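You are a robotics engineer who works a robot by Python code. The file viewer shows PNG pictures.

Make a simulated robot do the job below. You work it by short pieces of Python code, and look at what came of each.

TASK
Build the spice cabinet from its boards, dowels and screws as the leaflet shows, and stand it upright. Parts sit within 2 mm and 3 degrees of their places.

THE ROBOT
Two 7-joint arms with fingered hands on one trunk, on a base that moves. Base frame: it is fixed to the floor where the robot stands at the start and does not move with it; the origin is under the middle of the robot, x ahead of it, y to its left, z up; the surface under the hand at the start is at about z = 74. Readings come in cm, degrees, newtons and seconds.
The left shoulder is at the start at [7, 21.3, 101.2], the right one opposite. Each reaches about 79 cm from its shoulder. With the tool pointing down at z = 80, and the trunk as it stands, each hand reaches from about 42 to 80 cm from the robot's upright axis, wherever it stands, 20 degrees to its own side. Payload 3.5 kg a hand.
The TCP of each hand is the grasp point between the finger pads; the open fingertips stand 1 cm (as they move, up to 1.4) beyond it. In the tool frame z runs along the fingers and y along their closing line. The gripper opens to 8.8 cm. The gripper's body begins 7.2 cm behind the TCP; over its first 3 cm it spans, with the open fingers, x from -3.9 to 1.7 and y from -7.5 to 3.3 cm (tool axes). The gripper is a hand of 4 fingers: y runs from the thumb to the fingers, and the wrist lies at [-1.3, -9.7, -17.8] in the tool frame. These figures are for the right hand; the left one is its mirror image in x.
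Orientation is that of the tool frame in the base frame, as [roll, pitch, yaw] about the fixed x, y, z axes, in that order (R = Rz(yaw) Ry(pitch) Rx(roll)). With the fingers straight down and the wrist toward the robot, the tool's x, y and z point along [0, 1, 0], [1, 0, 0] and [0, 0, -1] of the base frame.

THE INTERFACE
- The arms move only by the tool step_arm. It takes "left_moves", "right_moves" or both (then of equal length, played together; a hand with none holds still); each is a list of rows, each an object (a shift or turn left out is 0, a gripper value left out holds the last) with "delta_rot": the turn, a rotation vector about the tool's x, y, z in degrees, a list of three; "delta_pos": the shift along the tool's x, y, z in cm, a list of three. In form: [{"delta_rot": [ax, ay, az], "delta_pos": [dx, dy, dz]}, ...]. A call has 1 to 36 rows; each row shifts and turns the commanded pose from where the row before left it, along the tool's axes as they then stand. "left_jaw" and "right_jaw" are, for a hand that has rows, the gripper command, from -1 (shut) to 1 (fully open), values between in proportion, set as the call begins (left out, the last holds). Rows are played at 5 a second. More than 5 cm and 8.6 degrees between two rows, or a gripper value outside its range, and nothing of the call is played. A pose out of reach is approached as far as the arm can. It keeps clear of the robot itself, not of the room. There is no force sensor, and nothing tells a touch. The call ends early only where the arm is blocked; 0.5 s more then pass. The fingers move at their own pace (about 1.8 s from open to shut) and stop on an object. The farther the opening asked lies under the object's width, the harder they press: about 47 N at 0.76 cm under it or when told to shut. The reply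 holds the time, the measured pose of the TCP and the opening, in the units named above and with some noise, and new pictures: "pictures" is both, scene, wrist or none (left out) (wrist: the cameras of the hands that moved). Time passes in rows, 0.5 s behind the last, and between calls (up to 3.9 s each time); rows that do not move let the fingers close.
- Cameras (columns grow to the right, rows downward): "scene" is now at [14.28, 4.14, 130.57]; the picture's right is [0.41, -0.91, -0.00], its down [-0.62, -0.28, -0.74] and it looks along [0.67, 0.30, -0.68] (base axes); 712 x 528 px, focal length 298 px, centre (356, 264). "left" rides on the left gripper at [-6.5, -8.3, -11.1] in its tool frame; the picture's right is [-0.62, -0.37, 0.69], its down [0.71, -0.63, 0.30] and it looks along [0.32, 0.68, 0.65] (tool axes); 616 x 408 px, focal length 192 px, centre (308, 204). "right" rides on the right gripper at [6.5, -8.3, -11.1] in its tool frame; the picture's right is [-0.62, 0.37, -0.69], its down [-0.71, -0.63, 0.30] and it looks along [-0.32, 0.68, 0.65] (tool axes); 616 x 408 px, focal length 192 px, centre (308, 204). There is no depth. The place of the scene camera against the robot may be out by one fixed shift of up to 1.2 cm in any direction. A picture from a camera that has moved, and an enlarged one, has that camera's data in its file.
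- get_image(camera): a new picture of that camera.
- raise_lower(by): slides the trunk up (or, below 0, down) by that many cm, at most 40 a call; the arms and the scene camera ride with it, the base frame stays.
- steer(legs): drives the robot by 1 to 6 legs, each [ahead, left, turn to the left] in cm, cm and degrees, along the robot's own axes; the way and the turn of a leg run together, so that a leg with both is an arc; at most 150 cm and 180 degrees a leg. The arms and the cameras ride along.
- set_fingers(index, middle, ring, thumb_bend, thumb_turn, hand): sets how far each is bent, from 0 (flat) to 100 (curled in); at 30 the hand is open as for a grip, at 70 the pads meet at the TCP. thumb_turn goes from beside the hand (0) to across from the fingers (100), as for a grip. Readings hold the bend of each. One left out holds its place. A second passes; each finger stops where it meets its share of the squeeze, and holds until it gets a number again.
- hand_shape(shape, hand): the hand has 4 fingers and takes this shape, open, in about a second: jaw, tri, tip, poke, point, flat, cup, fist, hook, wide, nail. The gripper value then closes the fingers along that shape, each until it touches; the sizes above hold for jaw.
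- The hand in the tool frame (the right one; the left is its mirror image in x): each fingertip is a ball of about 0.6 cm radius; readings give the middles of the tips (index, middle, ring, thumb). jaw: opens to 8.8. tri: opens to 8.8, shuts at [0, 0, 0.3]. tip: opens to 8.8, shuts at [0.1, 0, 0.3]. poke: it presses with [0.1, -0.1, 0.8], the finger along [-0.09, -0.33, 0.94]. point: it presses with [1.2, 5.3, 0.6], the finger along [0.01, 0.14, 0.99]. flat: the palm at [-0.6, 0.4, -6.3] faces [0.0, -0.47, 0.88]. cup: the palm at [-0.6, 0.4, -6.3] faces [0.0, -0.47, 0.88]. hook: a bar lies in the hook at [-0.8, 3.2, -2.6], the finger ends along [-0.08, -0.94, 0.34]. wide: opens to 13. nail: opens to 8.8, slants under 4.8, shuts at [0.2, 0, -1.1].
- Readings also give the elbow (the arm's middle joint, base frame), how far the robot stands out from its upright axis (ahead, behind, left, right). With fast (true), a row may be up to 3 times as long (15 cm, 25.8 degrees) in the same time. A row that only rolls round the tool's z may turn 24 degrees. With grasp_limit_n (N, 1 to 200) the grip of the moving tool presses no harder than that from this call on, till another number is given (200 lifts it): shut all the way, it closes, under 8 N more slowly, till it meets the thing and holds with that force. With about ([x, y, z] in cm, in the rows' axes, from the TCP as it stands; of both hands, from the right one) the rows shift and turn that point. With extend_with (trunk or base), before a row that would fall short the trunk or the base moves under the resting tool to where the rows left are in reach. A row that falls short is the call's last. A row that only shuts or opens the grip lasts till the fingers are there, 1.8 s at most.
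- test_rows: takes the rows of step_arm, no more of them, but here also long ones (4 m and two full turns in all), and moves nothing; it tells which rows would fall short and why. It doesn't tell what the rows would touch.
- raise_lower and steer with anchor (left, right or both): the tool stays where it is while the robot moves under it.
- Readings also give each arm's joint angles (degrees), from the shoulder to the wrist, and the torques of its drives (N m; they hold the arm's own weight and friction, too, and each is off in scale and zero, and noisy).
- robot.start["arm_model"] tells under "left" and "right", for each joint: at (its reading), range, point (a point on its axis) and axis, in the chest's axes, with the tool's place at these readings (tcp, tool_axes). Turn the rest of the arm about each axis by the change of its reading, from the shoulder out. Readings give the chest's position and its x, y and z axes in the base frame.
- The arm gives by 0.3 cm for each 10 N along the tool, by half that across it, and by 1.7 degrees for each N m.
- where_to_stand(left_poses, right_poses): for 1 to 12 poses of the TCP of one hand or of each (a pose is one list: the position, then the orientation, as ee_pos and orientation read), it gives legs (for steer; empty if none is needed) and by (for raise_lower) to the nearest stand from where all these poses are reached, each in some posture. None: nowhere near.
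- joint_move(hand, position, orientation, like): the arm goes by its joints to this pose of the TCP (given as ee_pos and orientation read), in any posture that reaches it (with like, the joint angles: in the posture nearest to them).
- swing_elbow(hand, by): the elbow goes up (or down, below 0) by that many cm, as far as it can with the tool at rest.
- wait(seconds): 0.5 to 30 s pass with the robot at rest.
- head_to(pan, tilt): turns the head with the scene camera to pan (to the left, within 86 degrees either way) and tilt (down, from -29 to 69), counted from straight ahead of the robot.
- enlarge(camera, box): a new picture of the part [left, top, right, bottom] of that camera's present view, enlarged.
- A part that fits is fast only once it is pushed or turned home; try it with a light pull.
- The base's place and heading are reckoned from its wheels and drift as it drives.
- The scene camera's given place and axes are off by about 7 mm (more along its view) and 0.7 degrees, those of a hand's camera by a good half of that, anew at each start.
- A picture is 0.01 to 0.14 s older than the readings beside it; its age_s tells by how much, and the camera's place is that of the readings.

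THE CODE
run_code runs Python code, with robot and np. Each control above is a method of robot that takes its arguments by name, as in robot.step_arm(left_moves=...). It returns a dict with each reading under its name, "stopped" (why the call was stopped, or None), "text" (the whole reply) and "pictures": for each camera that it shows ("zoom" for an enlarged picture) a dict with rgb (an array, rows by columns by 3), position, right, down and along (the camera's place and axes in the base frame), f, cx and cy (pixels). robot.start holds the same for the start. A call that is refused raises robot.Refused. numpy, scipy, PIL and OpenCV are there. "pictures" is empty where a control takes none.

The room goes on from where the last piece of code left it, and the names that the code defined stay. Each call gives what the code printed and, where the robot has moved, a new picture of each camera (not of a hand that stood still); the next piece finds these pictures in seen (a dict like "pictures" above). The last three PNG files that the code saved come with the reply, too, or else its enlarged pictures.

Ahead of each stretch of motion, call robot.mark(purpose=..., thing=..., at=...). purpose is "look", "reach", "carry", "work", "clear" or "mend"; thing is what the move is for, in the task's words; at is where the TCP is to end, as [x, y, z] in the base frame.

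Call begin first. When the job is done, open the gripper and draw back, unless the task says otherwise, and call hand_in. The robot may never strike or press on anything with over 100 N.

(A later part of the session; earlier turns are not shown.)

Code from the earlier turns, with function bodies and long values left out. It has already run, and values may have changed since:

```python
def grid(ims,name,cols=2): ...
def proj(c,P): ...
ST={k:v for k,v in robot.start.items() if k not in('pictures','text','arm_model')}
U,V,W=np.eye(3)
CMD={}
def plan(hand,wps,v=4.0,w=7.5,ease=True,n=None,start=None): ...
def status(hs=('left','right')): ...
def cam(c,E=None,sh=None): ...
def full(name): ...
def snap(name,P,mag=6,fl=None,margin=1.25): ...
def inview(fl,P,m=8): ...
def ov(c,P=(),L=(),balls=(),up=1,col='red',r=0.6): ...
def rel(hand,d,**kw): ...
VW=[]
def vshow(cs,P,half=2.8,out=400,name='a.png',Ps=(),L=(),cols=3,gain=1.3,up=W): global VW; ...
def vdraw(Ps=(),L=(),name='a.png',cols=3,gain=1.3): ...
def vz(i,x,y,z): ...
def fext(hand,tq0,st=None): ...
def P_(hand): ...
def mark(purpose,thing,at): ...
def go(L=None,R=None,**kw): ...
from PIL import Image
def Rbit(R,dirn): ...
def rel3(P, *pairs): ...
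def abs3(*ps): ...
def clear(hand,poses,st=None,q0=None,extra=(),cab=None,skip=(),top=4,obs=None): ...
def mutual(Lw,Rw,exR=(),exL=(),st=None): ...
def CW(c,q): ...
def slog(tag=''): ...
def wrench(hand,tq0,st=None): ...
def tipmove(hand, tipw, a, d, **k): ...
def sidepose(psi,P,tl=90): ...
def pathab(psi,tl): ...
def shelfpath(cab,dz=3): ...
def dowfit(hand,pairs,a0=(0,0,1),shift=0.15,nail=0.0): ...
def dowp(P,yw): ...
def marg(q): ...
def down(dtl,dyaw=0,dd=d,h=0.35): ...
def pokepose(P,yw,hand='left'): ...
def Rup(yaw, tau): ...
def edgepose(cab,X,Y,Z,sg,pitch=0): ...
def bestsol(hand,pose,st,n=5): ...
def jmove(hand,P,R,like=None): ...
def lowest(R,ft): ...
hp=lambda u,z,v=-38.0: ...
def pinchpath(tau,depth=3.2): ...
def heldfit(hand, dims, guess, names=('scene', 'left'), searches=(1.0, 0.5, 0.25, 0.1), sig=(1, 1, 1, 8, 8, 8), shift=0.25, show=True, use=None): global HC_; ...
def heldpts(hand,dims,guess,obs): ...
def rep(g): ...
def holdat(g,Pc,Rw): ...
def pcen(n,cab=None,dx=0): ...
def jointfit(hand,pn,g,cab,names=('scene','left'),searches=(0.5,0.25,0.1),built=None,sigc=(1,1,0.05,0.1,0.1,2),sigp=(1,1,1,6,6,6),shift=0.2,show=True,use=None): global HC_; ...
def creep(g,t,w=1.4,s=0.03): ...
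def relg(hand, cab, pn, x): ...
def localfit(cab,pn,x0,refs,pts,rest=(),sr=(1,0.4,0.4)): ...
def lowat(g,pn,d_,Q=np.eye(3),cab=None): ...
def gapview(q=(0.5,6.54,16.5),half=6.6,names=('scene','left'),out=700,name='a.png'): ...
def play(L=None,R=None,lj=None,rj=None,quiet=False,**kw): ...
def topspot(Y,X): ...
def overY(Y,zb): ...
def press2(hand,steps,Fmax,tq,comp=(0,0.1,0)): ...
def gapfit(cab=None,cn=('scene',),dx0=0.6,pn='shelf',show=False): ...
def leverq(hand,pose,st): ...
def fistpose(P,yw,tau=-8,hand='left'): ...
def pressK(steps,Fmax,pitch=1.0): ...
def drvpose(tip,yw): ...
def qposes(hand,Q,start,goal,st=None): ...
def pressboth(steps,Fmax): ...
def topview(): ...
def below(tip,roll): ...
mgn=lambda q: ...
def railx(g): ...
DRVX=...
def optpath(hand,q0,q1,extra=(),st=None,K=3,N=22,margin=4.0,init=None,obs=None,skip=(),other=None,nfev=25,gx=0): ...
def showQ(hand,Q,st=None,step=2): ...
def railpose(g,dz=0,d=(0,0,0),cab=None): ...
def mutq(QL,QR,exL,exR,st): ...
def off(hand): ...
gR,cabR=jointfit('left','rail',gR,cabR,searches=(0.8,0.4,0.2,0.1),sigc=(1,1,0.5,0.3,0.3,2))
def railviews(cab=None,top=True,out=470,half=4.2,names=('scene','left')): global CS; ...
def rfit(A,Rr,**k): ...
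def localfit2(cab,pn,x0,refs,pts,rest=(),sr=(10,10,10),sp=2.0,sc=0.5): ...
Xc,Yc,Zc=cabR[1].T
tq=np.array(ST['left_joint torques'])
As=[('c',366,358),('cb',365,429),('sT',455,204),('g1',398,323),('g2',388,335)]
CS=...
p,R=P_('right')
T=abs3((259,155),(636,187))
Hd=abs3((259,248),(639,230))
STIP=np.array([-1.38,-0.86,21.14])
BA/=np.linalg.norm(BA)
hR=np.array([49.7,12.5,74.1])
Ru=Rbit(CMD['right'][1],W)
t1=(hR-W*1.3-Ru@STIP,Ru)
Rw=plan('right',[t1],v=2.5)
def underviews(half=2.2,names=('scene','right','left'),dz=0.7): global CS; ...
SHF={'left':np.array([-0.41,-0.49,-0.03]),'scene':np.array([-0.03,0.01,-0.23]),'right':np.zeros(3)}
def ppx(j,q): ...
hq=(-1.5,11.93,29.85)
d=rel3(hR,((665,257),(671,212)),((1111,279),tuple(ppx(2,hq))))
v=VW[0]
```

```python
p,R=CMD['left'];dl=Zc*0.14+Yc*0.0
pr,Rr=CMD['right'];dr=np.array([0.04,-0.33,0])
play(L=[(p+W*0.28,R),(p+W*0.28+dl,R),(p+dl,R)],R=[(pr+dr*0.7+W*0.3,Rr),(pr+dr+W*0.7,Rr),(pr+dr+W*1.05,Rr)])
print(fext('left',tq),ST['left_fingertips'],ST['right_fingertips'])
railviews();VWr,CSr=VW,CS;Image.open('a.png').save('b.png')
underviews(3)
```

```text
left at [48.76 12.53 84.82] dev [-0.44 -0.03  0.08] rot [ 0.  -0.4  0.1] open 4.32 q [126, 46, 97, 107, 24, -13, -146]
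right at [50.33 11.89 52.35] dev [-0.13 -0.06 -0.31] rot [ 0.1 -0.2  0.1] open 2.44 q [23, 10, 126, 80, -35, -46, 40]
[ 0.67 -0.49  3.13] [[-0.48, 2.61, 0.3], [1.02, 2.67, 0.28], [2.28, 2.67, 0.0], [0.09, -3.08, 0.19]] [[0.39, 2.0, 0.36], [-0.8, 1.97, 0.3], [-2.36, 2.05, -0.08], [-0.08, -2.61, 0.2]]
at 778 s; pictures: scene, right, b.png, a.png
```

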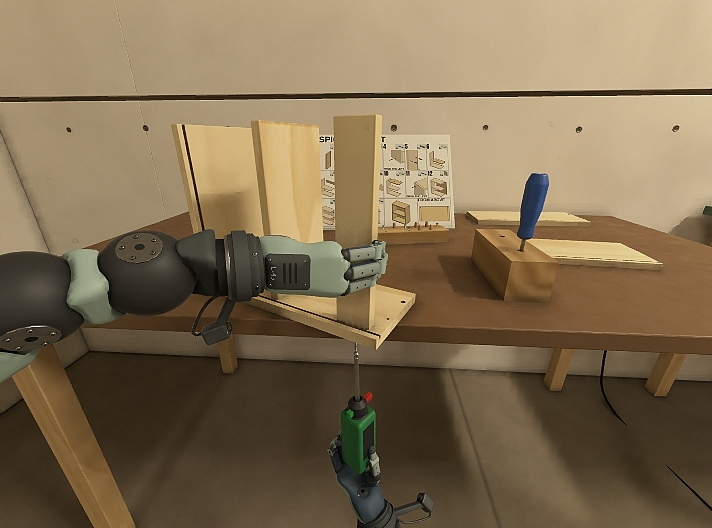

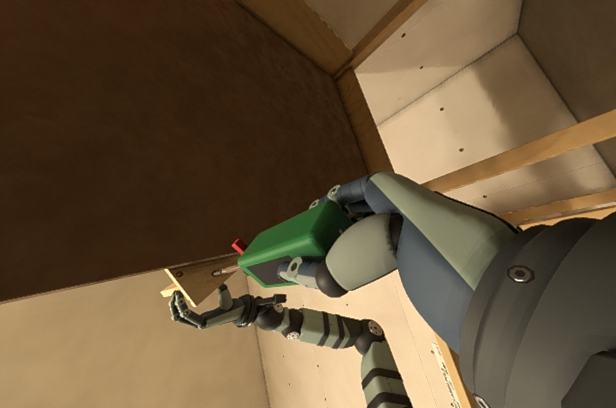

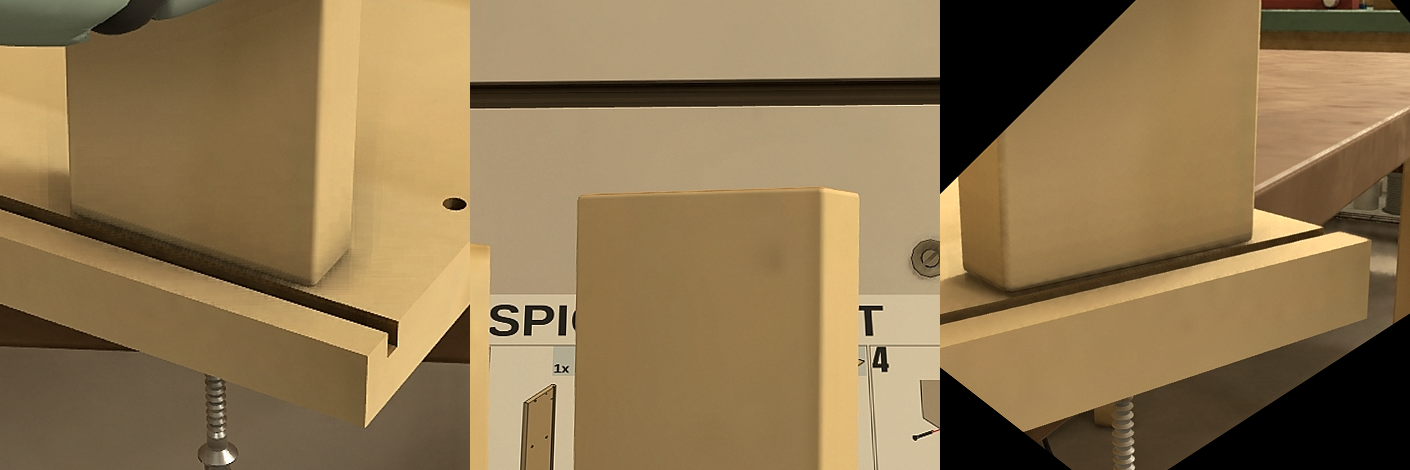

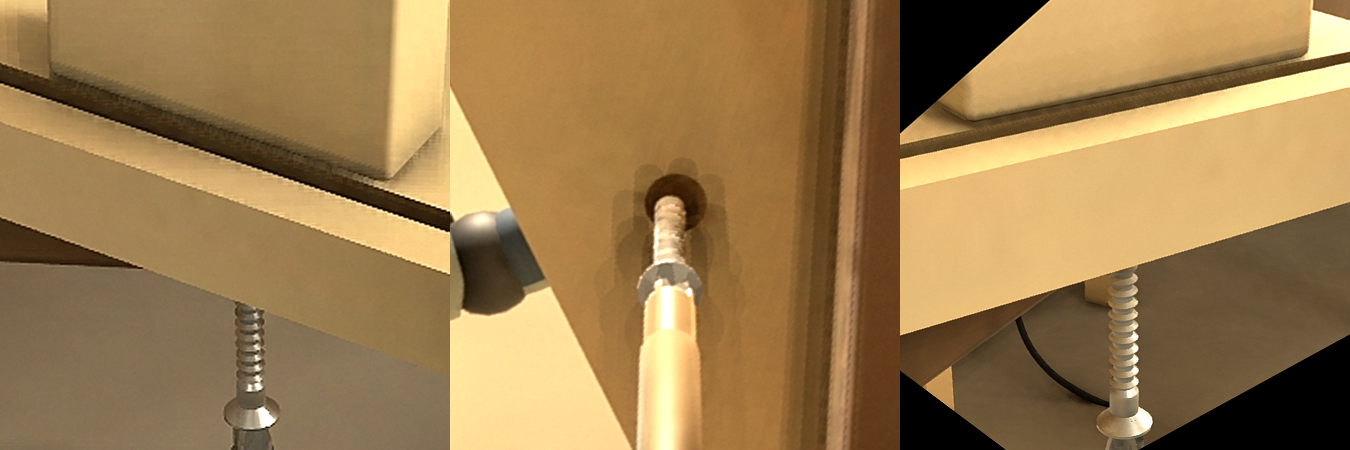

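```python
mark('work','screw into rail',CMD['right'][0]+W*3.8)
tqL=tq.copy()
rel('right',[0.07,0,0.6],n=2,quiet=True);tqR=np.array(ST['right_joint torques']);z0=P_('right')[0][2];print('z0',z0)
for s in (0.7,0.45,0.35):
    rel('right',W*s,n=2,quiet=True);slog()
    if fext('right',tqR)[2]<-4: break
underviews(3)
```

```text
z0 53.139999999999986
 z 53.70 cmd 53.96 FR [-0.9 -0.9 -0.8] FL [0.4 0.1 2.9] t 779.6
 z 54.39 cmd 54.41 FR [-0.3  0.1 -0.8] FL [0.  0.4 2.9] t 780.4
 z 54.37 cmd 54.76 FR [-0.7 -0.9 -5.2] FL [-0.1  0.5  3.1] t 781.2
at 781 s; pictures: scene, right, a.png
```

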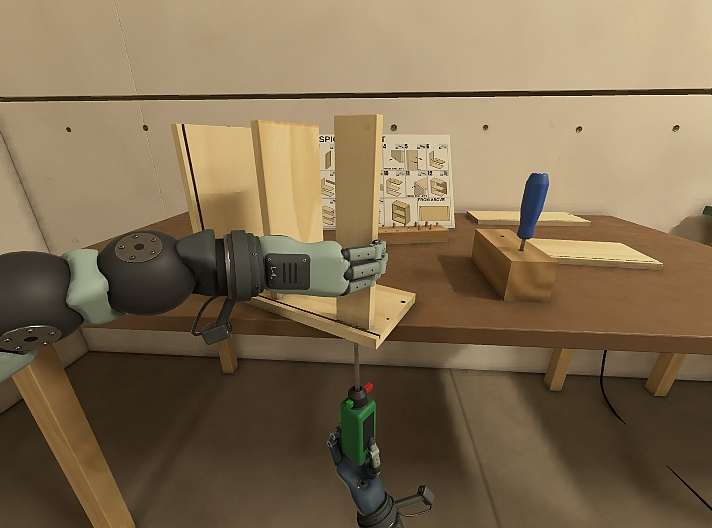

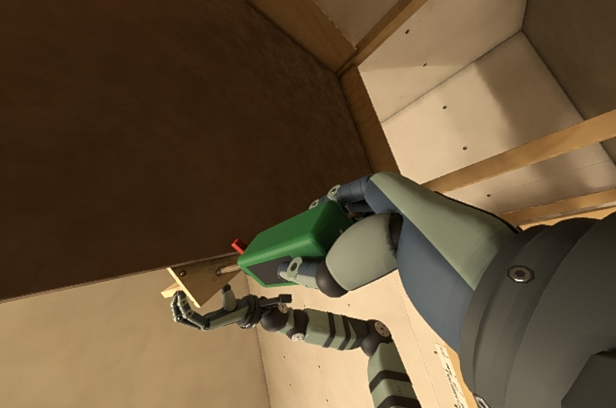

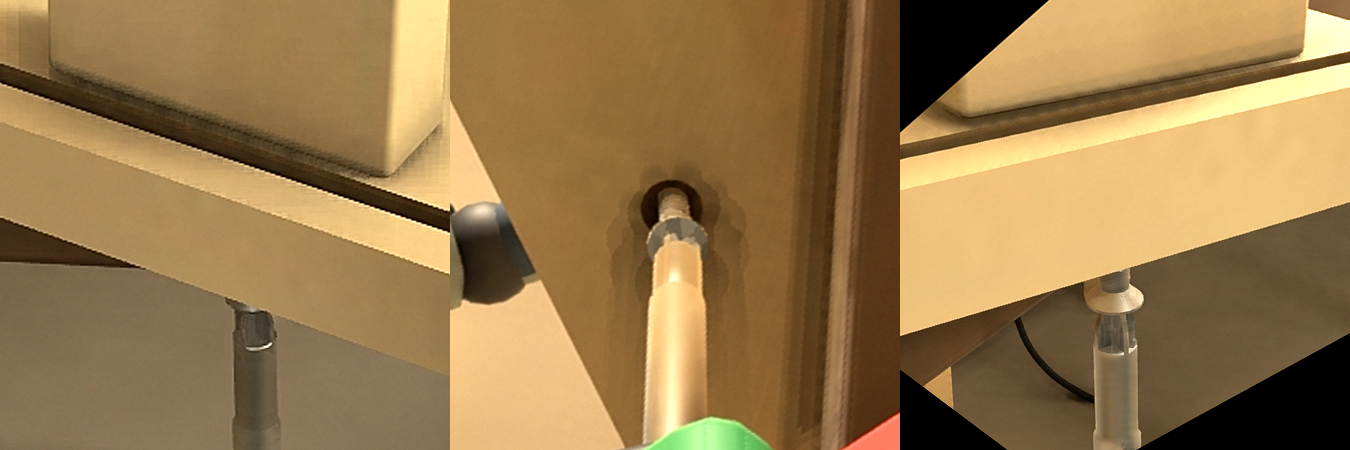

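```python
DEVMAX=[6,6.5]
def step2(dl,dr,n=2,**k):
    play(L=plan('left',[CMD['left'][0]+W*dl],n=n,ease=False),R=plan('right',[CMD['right'][0]+W*dr],n=n,ease=False),quiet=True,**k)
    FL,ML=wrench('left',tqL);FR,MR=wrench('right',tqR)
    print('zR %.2f (cmd %.2f) zL %.2f'%(P_('right')[0][2],CMD['right'][0][2],P_('left')[0][2]),'FR',fext('right',tqR).round(1),'MzR %.2f'%MR[2],'FL',fext('left',tqL).round(1),'MzL %.2f'%ML[2],'t',ST['time_s'])
    print('   L',ST['left_fingertips'],'R',ST['right_fingertips'])
play(L=plan('left',[CMD['left'][0]-W*0.4],n=2,ease=False),lj=-1,grasp_limit_n=200,quiet=True)
step2(-0.3,0.6)
underviews(3)
```

```text
zR 54.58 (cmd 55.36) zL 84.88 FR [ -0.3  -0.7 -15.7] MzR -0.19 FL [-0.2 -1.6 13.3] MzL -0.13 t 782.9
   L [[-0.52, 2.48, 0.23], [0.9, 2.65, 0.32], [2.41, 2.64, 0.05], [0.12, -2.97, 0.24]] R [[0.39, 2.0, 0.36], [-0.75, 1.91, 0.16], [-2.47, 1.92, -0.12], [-0.13, -2.79, 0.18]]
at 784 s; pictures: scene, right, left, a.png
```

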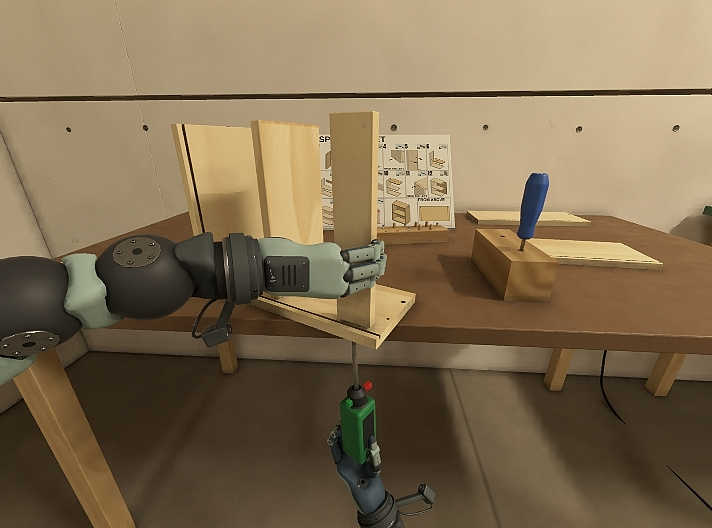

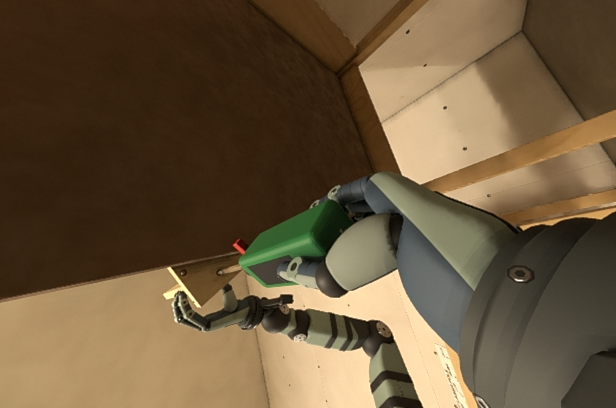

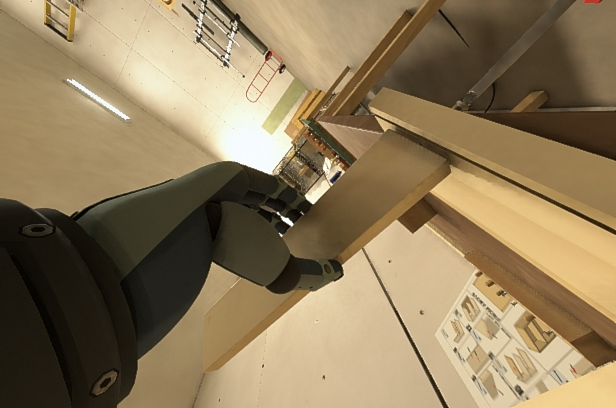

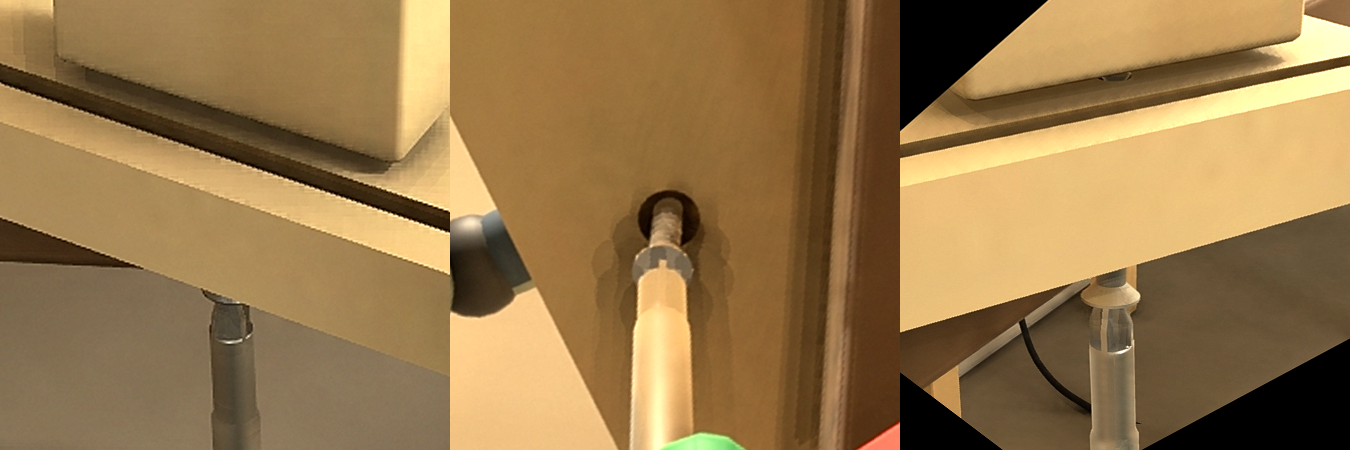

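```python
CMDr=CMD['right'];play(R=[(CMDr[0]+[0.12,-0.27,-0.15],CMDr[1])]*2,L=plan('left',[CMD['left'][0]-W*0.4],n=2,ease=False),quiet=True)
def rep():
    FL,ML=wrench('left',tqL);FR,MR=wrench('right',tqR)
    print('zR %.2f (cmd %.2f) zL %.2f'%(P_('right')[0][2],CMD['right'][0][2],P_('left')[0][2]),'FR',fext('right',tqR).round(1),'MzR %.2f'%MR[2],'FL',fext('left',tqL).round(1),'MzL %.2f'%ML[2],'t',ST['time_s'])
    print('   L',ST['left_fingertips'],'R',ST['right_fingertips'])
rep();underviews(3)
```

```text
zR 54.56 (cmd 55.21) zL 84.58 FR [  1.5  -0.1 -16.4] MzR 0.23 FL [-1.1  0.4 16.4] MzL 0.05 t 786.8
   L [[-0.36, 2.32, 0.33], [0.95, 2.37, 0.29], [2.42, 2.34, 0.04], [-0.07, -3.08, 0.21]] R [[0.39, 2.0, 0.36], [-0.84, 1.96, 0.25], [-2.3, 1.9, -0.01], [-0.07, -2.84, 0.26]]
at 788 s; pictures: scene, left, a.png
```

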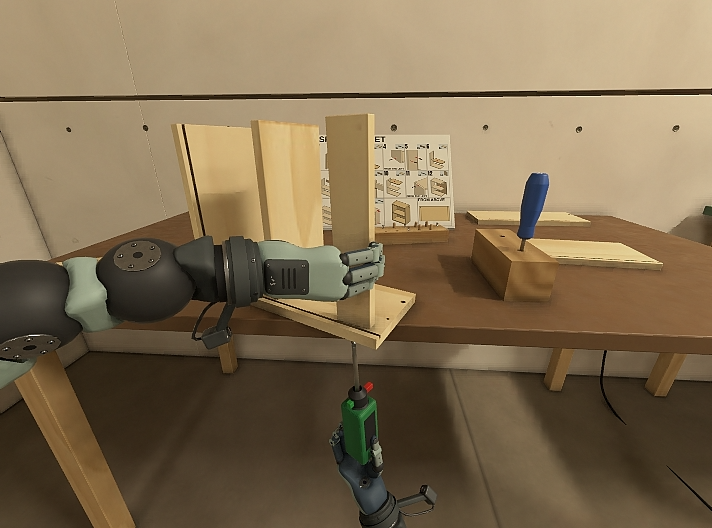

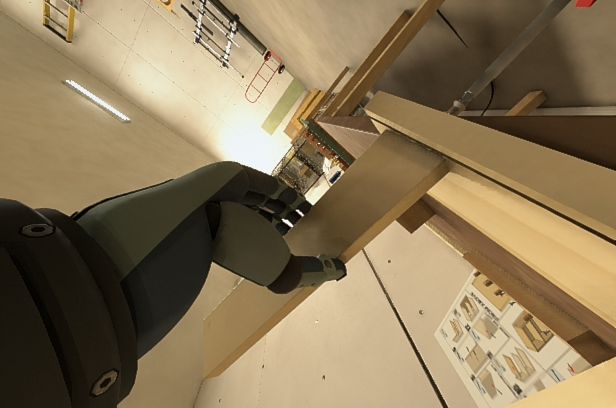

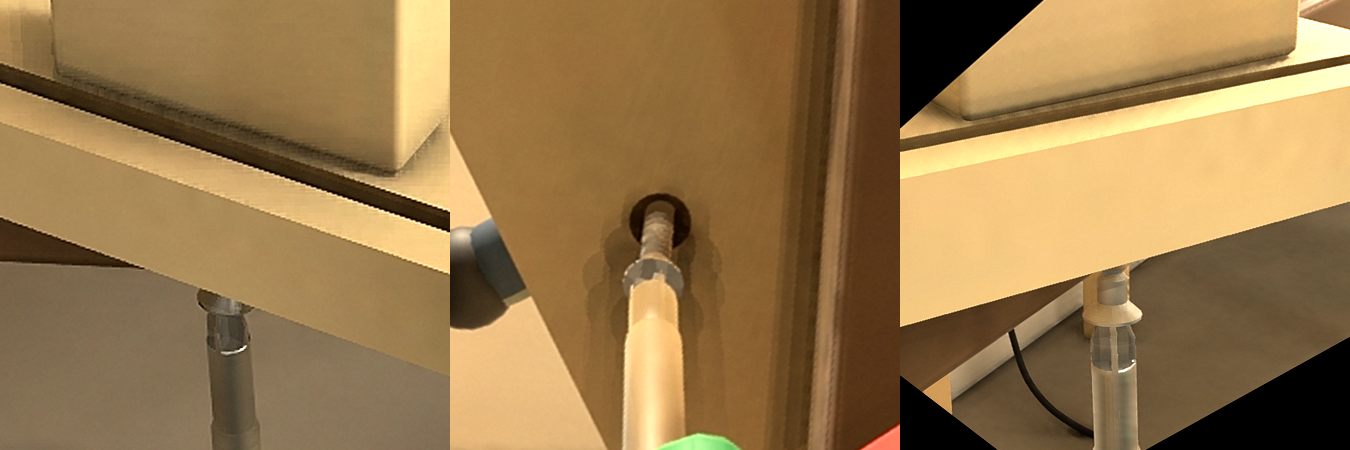

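```python
railviews();VWr,CSr=VW,CS;Image.open('a.png').save('b.png')
P=hR-W*11;CS=[snap('scene',np.array([P-W*14,P+W*12,P+V*5,P-V*5])),snap('left',np.array([hR,hR-W*10,hR+V*3,hR-V*3]))]
vshow(CS,[P,hR-W*5],half=12,out=700,L=[np.array([CW(cabR,hq)-SHF['scene'],CW(cabR,hq)-SHF['scene']-W*24])])
```

```text
at 792 s; pictures: b.png, a.png
```

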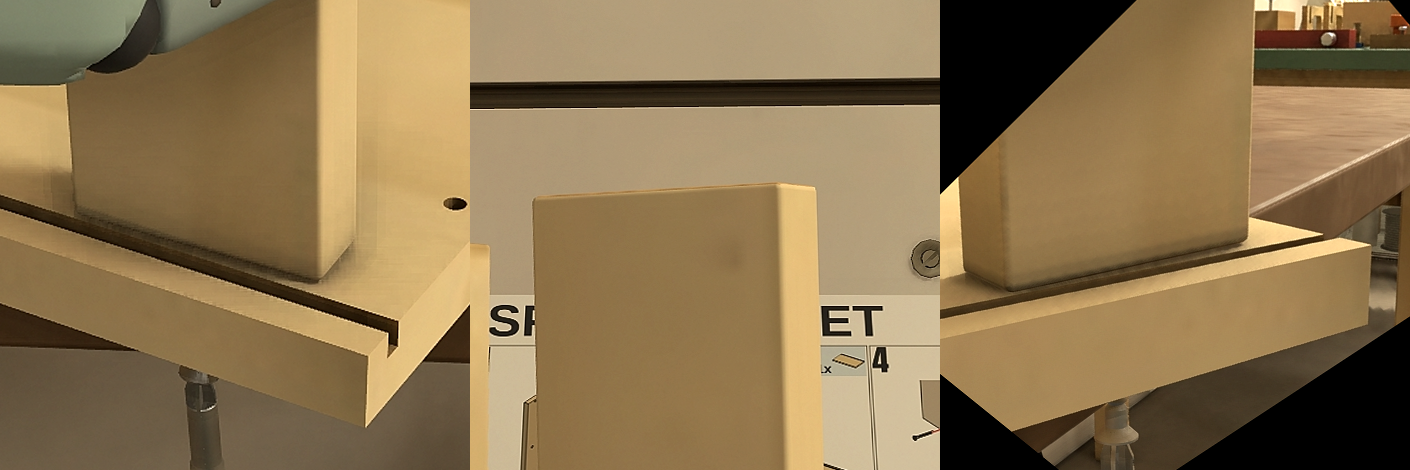

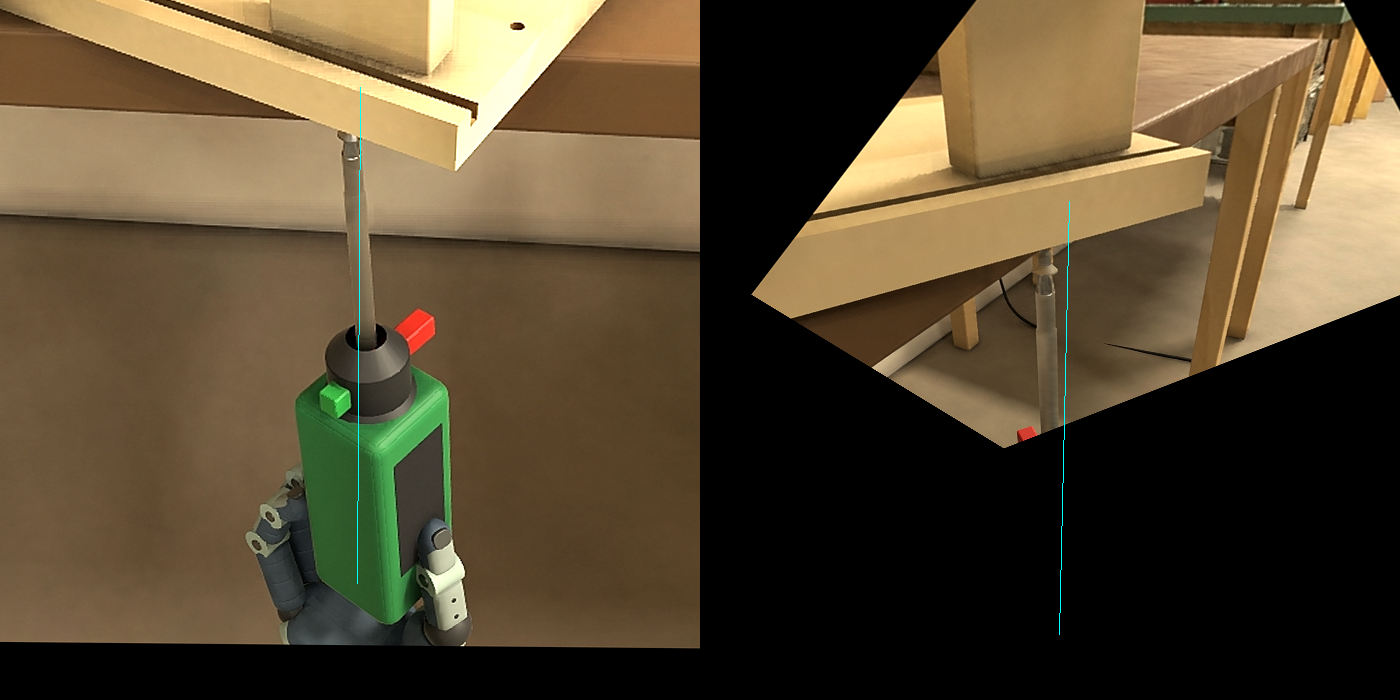

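```python
VW,CS=VWr,CSr
x=rfit(As+[('c',1371,244),('cb',1368,324)],
       [('lbr',318,281),('lbl',76,213),('lfr',355,241),('tbl',533,198),('tbr',779,183),('tfr',815,188),('lbr',1247,242),('lbl',1009,293),('lfl',966,274)],rest=[((0,11.93,27.4),0)])
mark('mend','screw',CMD['right'][0])
step2(0.5,-0.75)
underviews(3);Image.open('a.png').save('b.png');VWu,CSu=VW,CS
P=hR-W*6;CS=[snap(n,np.array([P-W*6,P+W*6,P+V*3,P-V*3])) for n in ('scene','left')]
vshow(CS,P,half=7,out=600);vdraw(L=[np.array([CW(cabR,hq)-SHF['scene'],CW(cabR,hq)-SHF['scene']-W*14]),np.array([CW(cabR,hq)-SHF['left'],CW(cabR,hq)-SHF['left']-W*14])])
```

```text
low [ 0.03 -0.1  -0.05] rot [1.63 0.74 1.4 ] sd [0.01 0.04 0.03 0.59 0.25 0.45] max 1.1 cost 4.2 {'left': [-0.38, -0.54, -0.01], 'scene': [-0.04, 0.01, -0.21]}
zR 54.33 (cmd 54.46) zL 84.43 FR [-0.1 -0.2 -0.2] MzR 0.08 FL [-0.5  0.1  5.9] MzL -0.13 t 793.0
   L [[-0.32, 2.35, 0.29], [0.95, 2.37, 0.29], [2.42, 2.34, 0.04], [0.13, -3.14, 0.17]] R [[0.39, 2.0, 0.36], [-0.84, 1.96, 0.25], [-2.3, 1.9, -0.01], [0.09, -2.75, 0.21]]
at 793 s; pictures: scene, b.png, a.png
```

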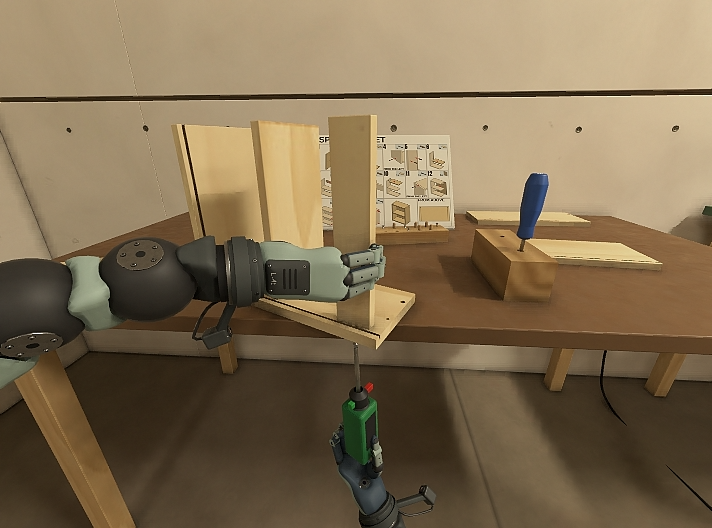

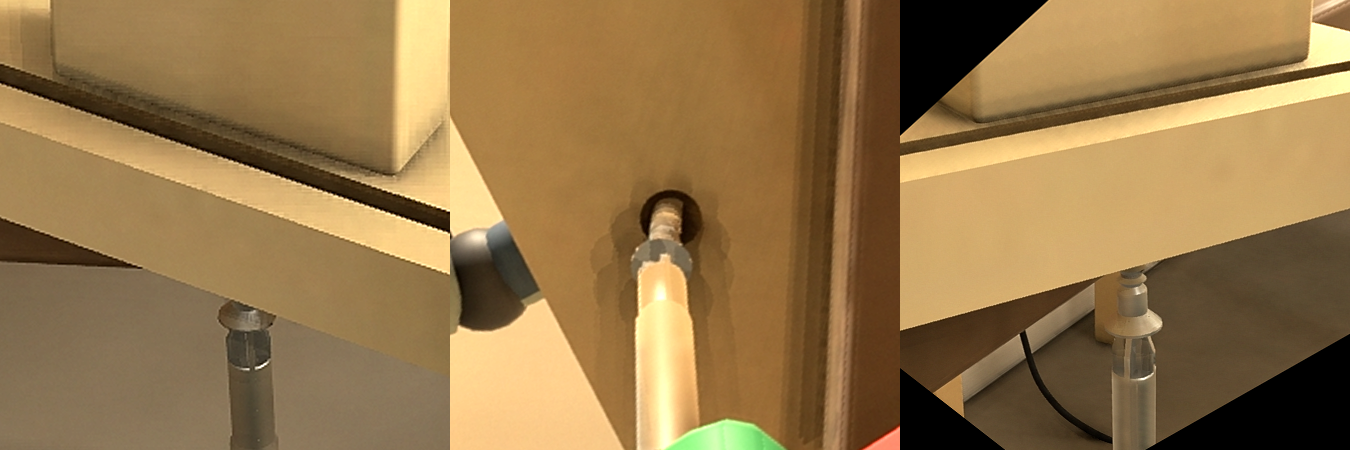

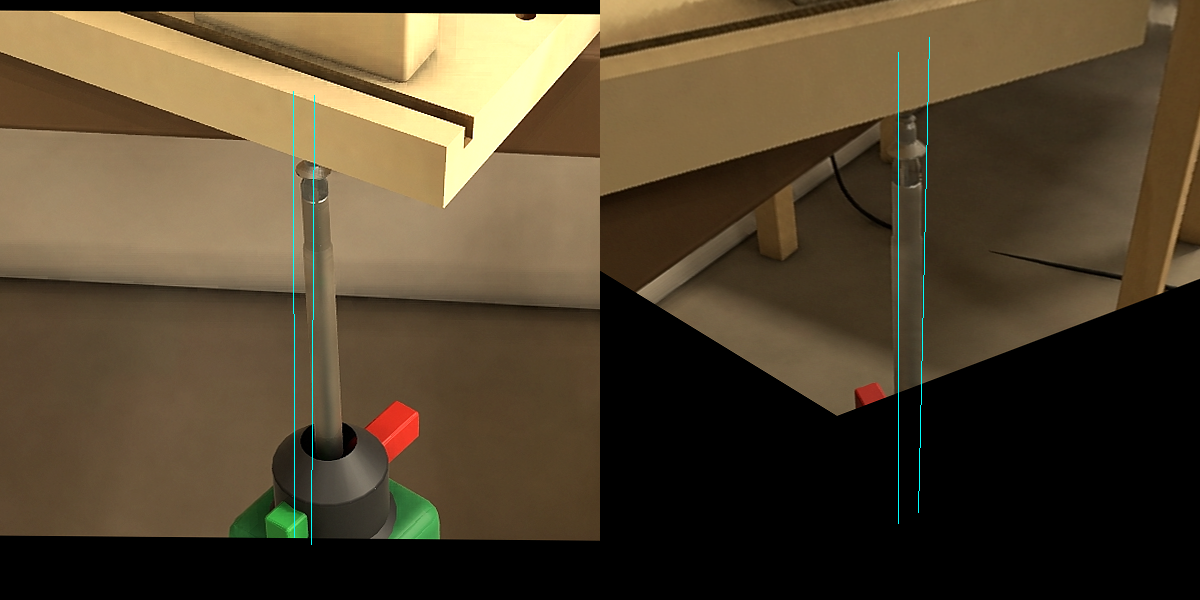

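```python
headw=np.array([hR[0]-0.1,hR[1]-0.3,72.1])
p,R=P_('right');headw=p+R@np.array([-1.3,-0.2,17.8])
a=np.array([-0.029,0.049,1]);tipmove('right',headw,a,np.array([0.14,-0.02,-0.05]),n=3,ease=False,quiet=True);rep()
railviews();VWr,CSr=VW,CS;Image.open('a.png').save('c.png')
underviews(3);Image.open('a.png').save('b.png');VWu,CSu=VW,CS
def shaftviews():
    global CS
    P=hR-W*6;CS=[snap(n,np.array([P-W*6,P+W*6,P+V*3,P-V*3])) for n in ('scene','left')];vshow(CS,P,half=7,out=600)
    grid([ov(dict(v,rgb=np.clip(v['rgb']*1.5,0,255).astype(np.uint8)),L=[np.array([CW(cabR,hq)-SHF[c['name']],CW(cabR,hq)-SHF[c['name']]-W*14])]) for v,c in zip(VW,CS)],'a.png',2)
shaftviews()
```

```text
zR 54.19 (cmd 54.40) zL 84.44 FR [-0.4 -1.  -1. ] MzR 0.01 FL [ 0.  -0.1  5.6] MzL -0.14 t 794.5
   L [[-0.32, 2.35, 0.29], [0.95, 2.37, 0.29], [2.42, 2.34, 0.04], [-0.01, -3.03, 0.19]] R [[0.39, 2.0, 0.36], [-0.84, 1.96, 0.25], [-2.3, 1.9, -0.01], [0.09, -2.75, 0.21]]
at 795 s; pictures: scene, right, c.png, b.png, a.png
```

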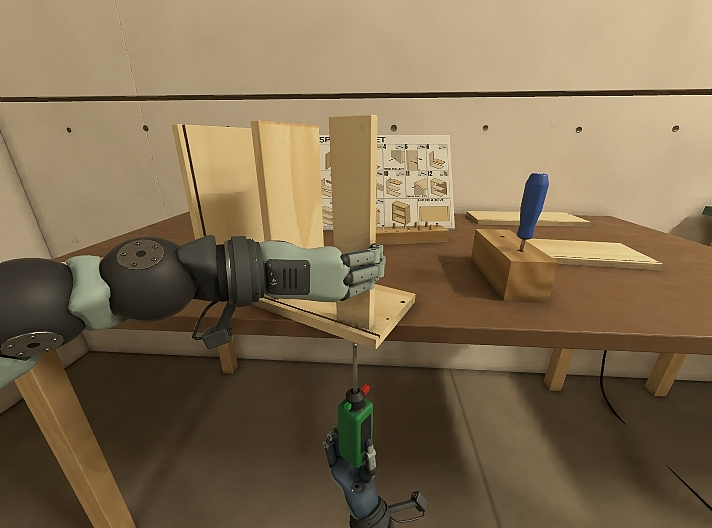

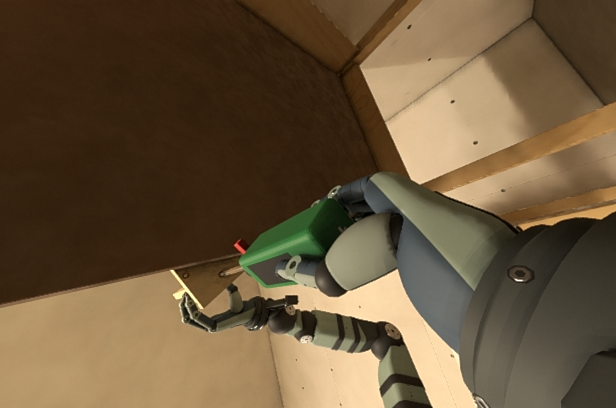

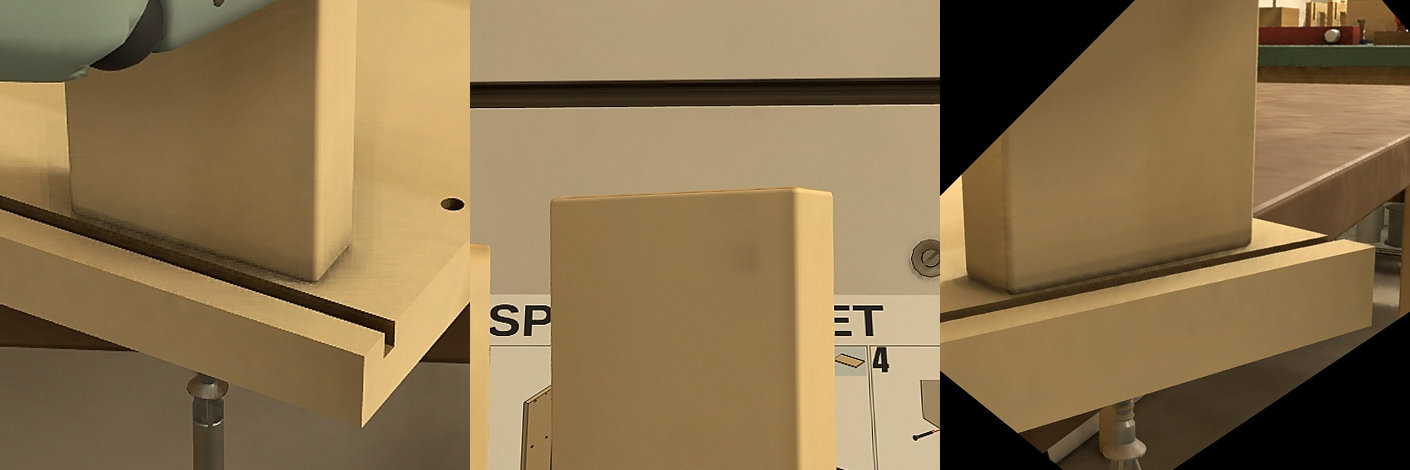

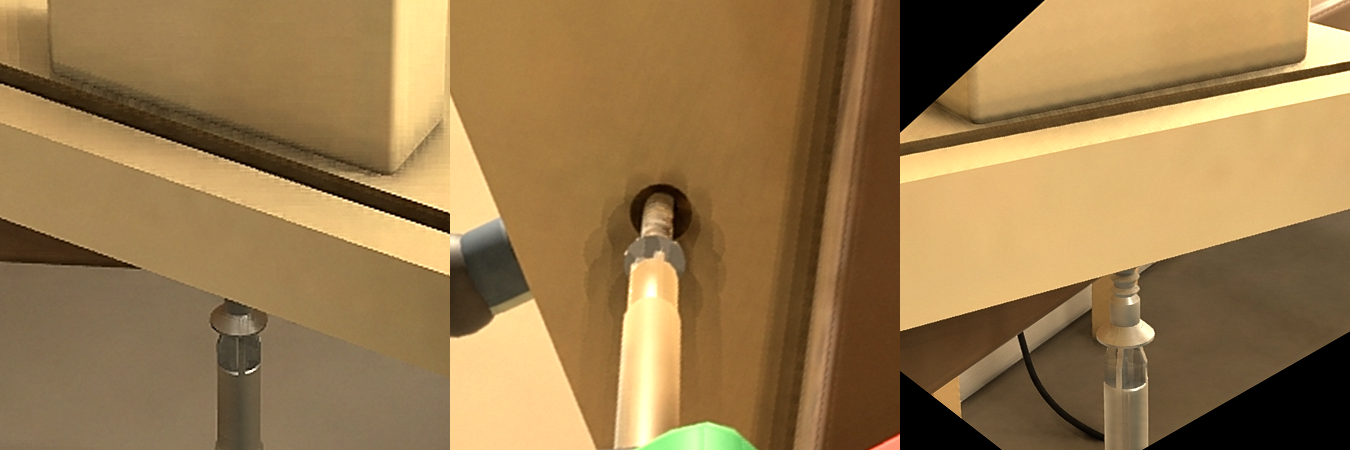

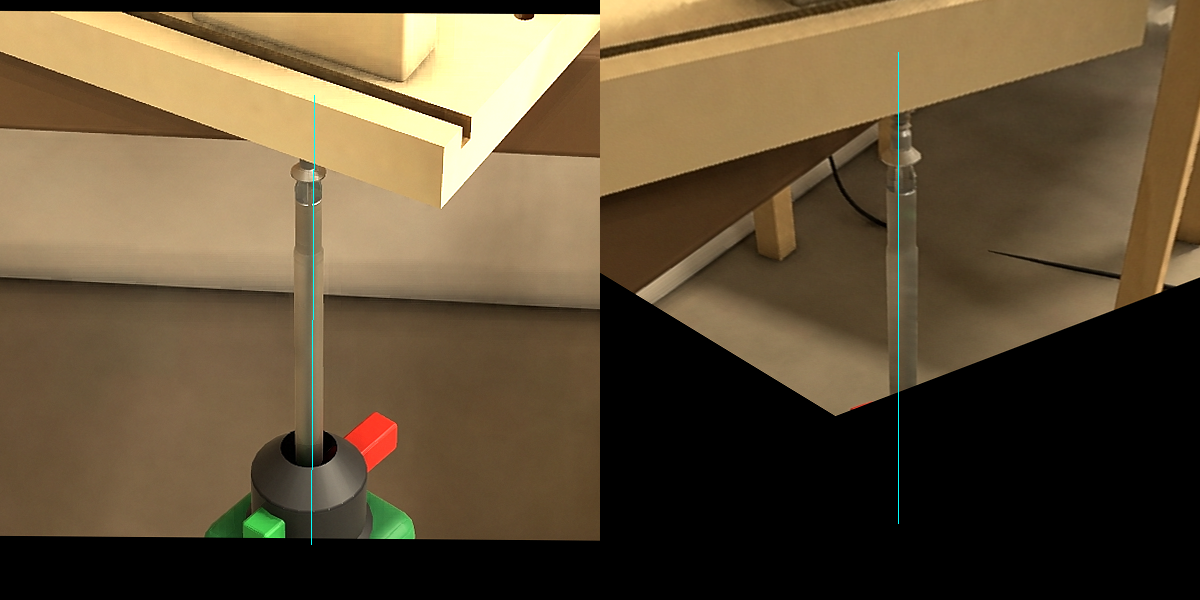

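```python
VW,CS=VWr,CSr
As=[('c',363,358),('cb',362,429),('sT',452,204),('g1',395,323),('g2',385,335)]
x=rfit(As+[('c',1374,247),('cb',1371,325)],
       [('lbr',314,281),('lbl',73,211),('lfr',352,243),('tbl',551,199),('tbr',795,187),('tfr',832,194),('lbr',1251,246),('lbl',1012,294),('lfl',969,276)],rest=[((0,11.93,27.4),0),((0,11.93,32.3),0)])
Image.fromarray(VW[0]['rgb']).resize((940,940),Image.LANCZOS).save('a.png')
VW=[dict(v) for v in VWr];grid([ov(dict(v,rgb=np.clip(v['rgb']*1.3,0,255).astype(np.uint8)),L=[np.array([CW(cabR,a),CW(cabR,b)])-s for a,b in (((0,12.68,27.4),(0,12.68,32.3)),((0,12.68,32.3),(0,11.18,32.3)),((0,12.68,27.4),(0,11.18,27.4)),((0,12.68,27.4),(4,12.68,27.4)),((0,11.18,32.3),(4,11.18,32.3)),((0,12.68,32.3),(4,12.68,32.3)),((0,11.18,27.4),(4,11.18,27.4)),((0,14,27),(0,14,34)),((0,9,34),(0,14,34)),((0,12.85,27),(0,12.85,34)))],up=1.5) for v,s in ((VW[0],np.array([0.0,-0.05,-0.23])),(VW[2],np.array([-0.38,-0.56,0.0])))],'a.png',2)
```

```text
low [ 0.   -0.13 -0.07] rot [1.17 0.08 0.91] sd [0.01 0.04 0.03 0.59 0.14 0.29] max 1.2 cost 4.7 {'left': [-0.34, -0.43, 0.04], 'scene': [-0.07, -0.04, -0.19]}
at 795 s; pictures: a.png
```

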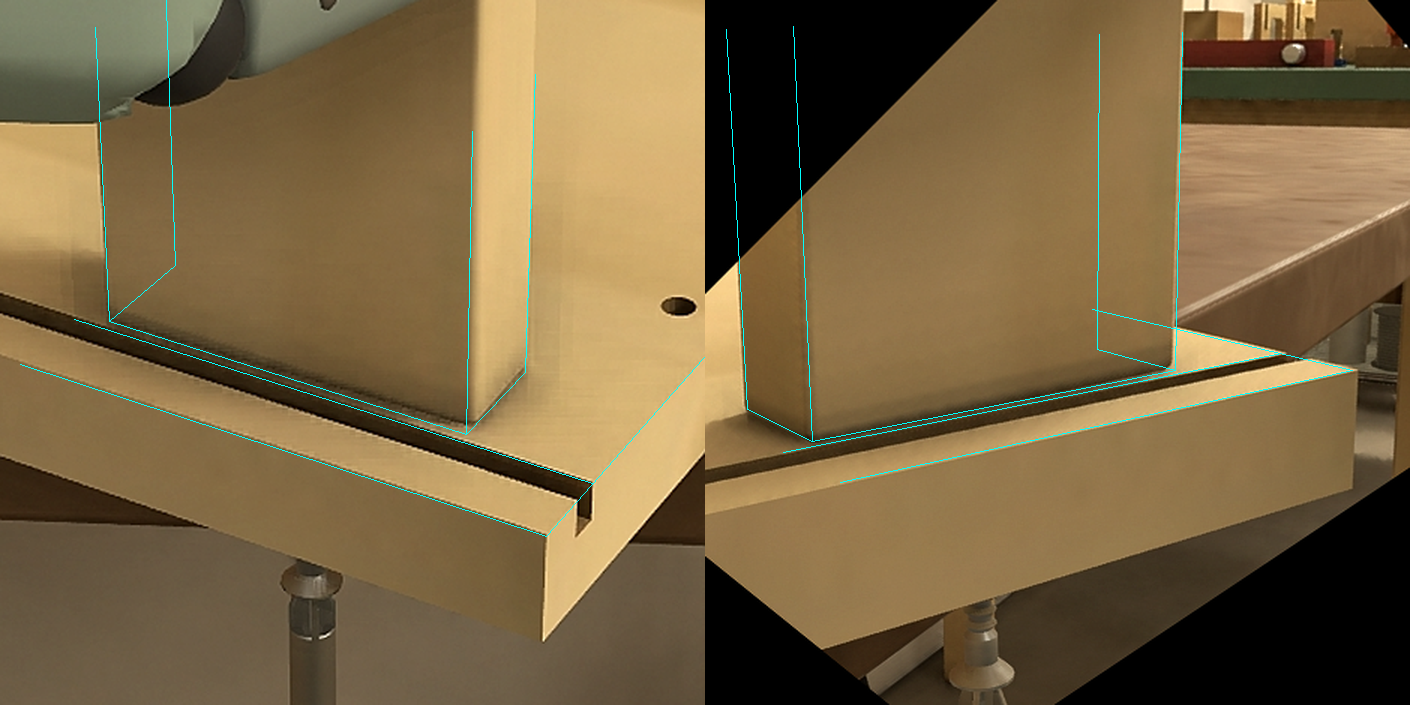

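```python
SHF['scene']=np.array([-0.07,-0.04,-0.2])
mark('work','screw into rail',CMD['right'][0]+W*3)
play(L=plan('left',[CMD['left'][0]-W*0.65],n=2,ease=False),R=plan('right',[CMD['right'][0]+[0,-0.06,0.3]],n=2,ease=False),quiet=True);rep()
step2(0,0.45)
underviews(3)
```

```text
zR 54.51 (cmd 54.70) zL 84.27 FR [-0.3 -1.1 -3.2] MzR 0.22 FL [-0.4 -0.2 13.9] MzL -0.01 t 795.3
   L [[-0.32, 2.35, 0.29], [1.13, 2.44, 0.3], [2.42, 2.34, 0.04], [0.12, -3.08, 0.23]] R [[0.39, 2.0, 0.36], [-0.84, 1.96, 0.25], [-2.3, 1.9, -0.01], [0.09, -2.75, 0.21]]
zR 54.62 (cmd 55.15) zL 84.23 FR [  0.6  -0.4 -12.8] MzR 0.12 FL [-0.8 -1.5 13.5] MzL -0.16 t 796.1
   L [[-0.57, 2.46, 0.31], [1.04, 2.35, 0.29], [2.52, 2.35, 0.02], [0.22, -3.15, 0.15]] R [[0.56, 1.98, 0.25], [-0.84, 1.96, 0.25], [-2.3, 1.9, -0.01], [0.03, -2.72, 0.16]]
at 797 s; pictures: scene, right, a.png
```

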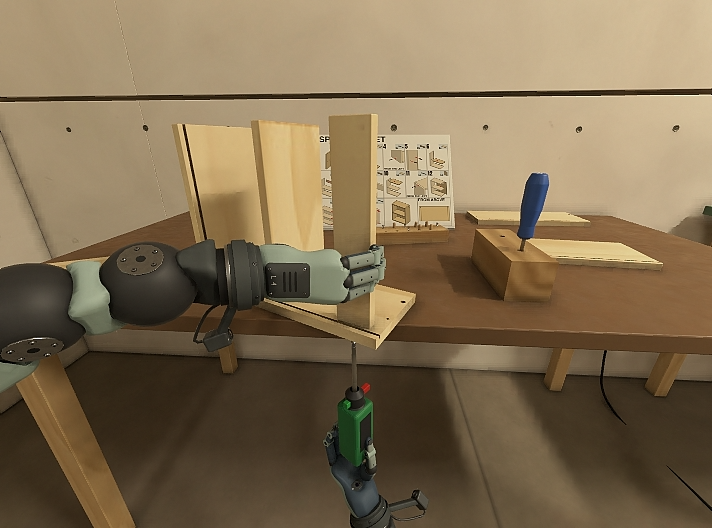

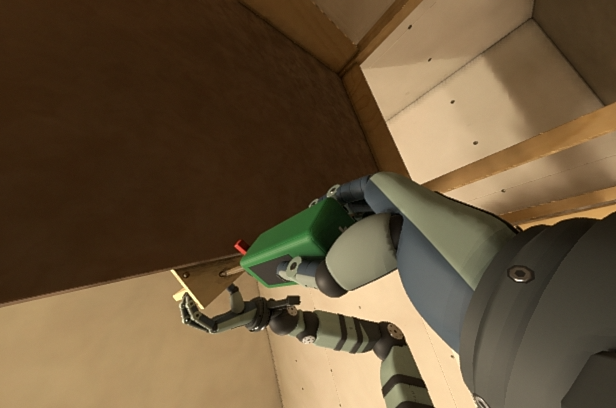

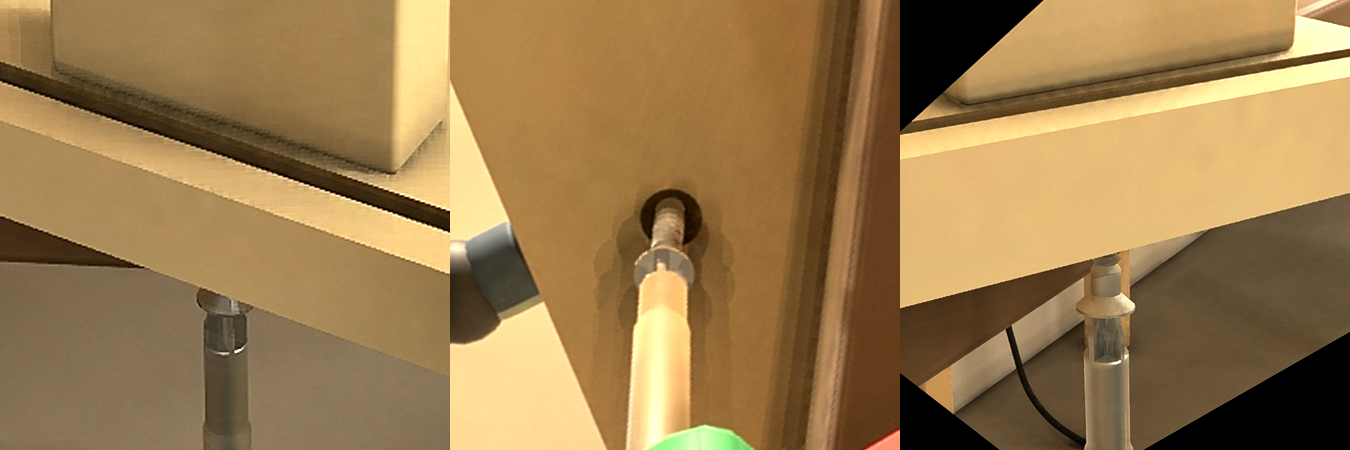

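```python
HT=np.array([-1.3,-0.2,17.8])
def headfk(): p,R=P_('right');return p+R@HT
h1=headfk();status(['right'])
step2(0.0,-0.8)
h0=headfk();status(['right']);print(h1,h0,h1-h0)
underviews(3)
```

```text
right at [50.14 12.53 54.62] dev [-0.14  0.06 -0.53] rot [-0.3  0.   0.1] open 2.45 q [23, 10, 125, 85, -36, -41, 39]
zR 54.16 (cmd 54.35) zL 84.21 FR [ 0.2 -1.2 -0.6] MzR 0.32 FL [-0.7  0.3 12.1] MzL -0.26 t 800.8
   L [[-0.57, 2.46, 0.31], [1.16, 2.29, 0.34], [2.51, 2.41, -0.08], [0.11, -3.08, 0.25]] R [[0.4, 2.09, 0.26], [-0.84, 1.96, 0.25], [-2.35, 1.87, -0.03], [0.08, -2.64, 0.2]]
right at [50.27 12.56 54.16] dev [-0.02  0.09 -0.19] rot [-0.2 -0.1  0.1] open 2.48 q [23, 9, 125, 83, -36, -42, 40]
[50.28 12.44 72.47] [50.36 12.42 72.01] [-0.09  0.02  0.46]
at 801 s; pictures: scene, right, a.png
```

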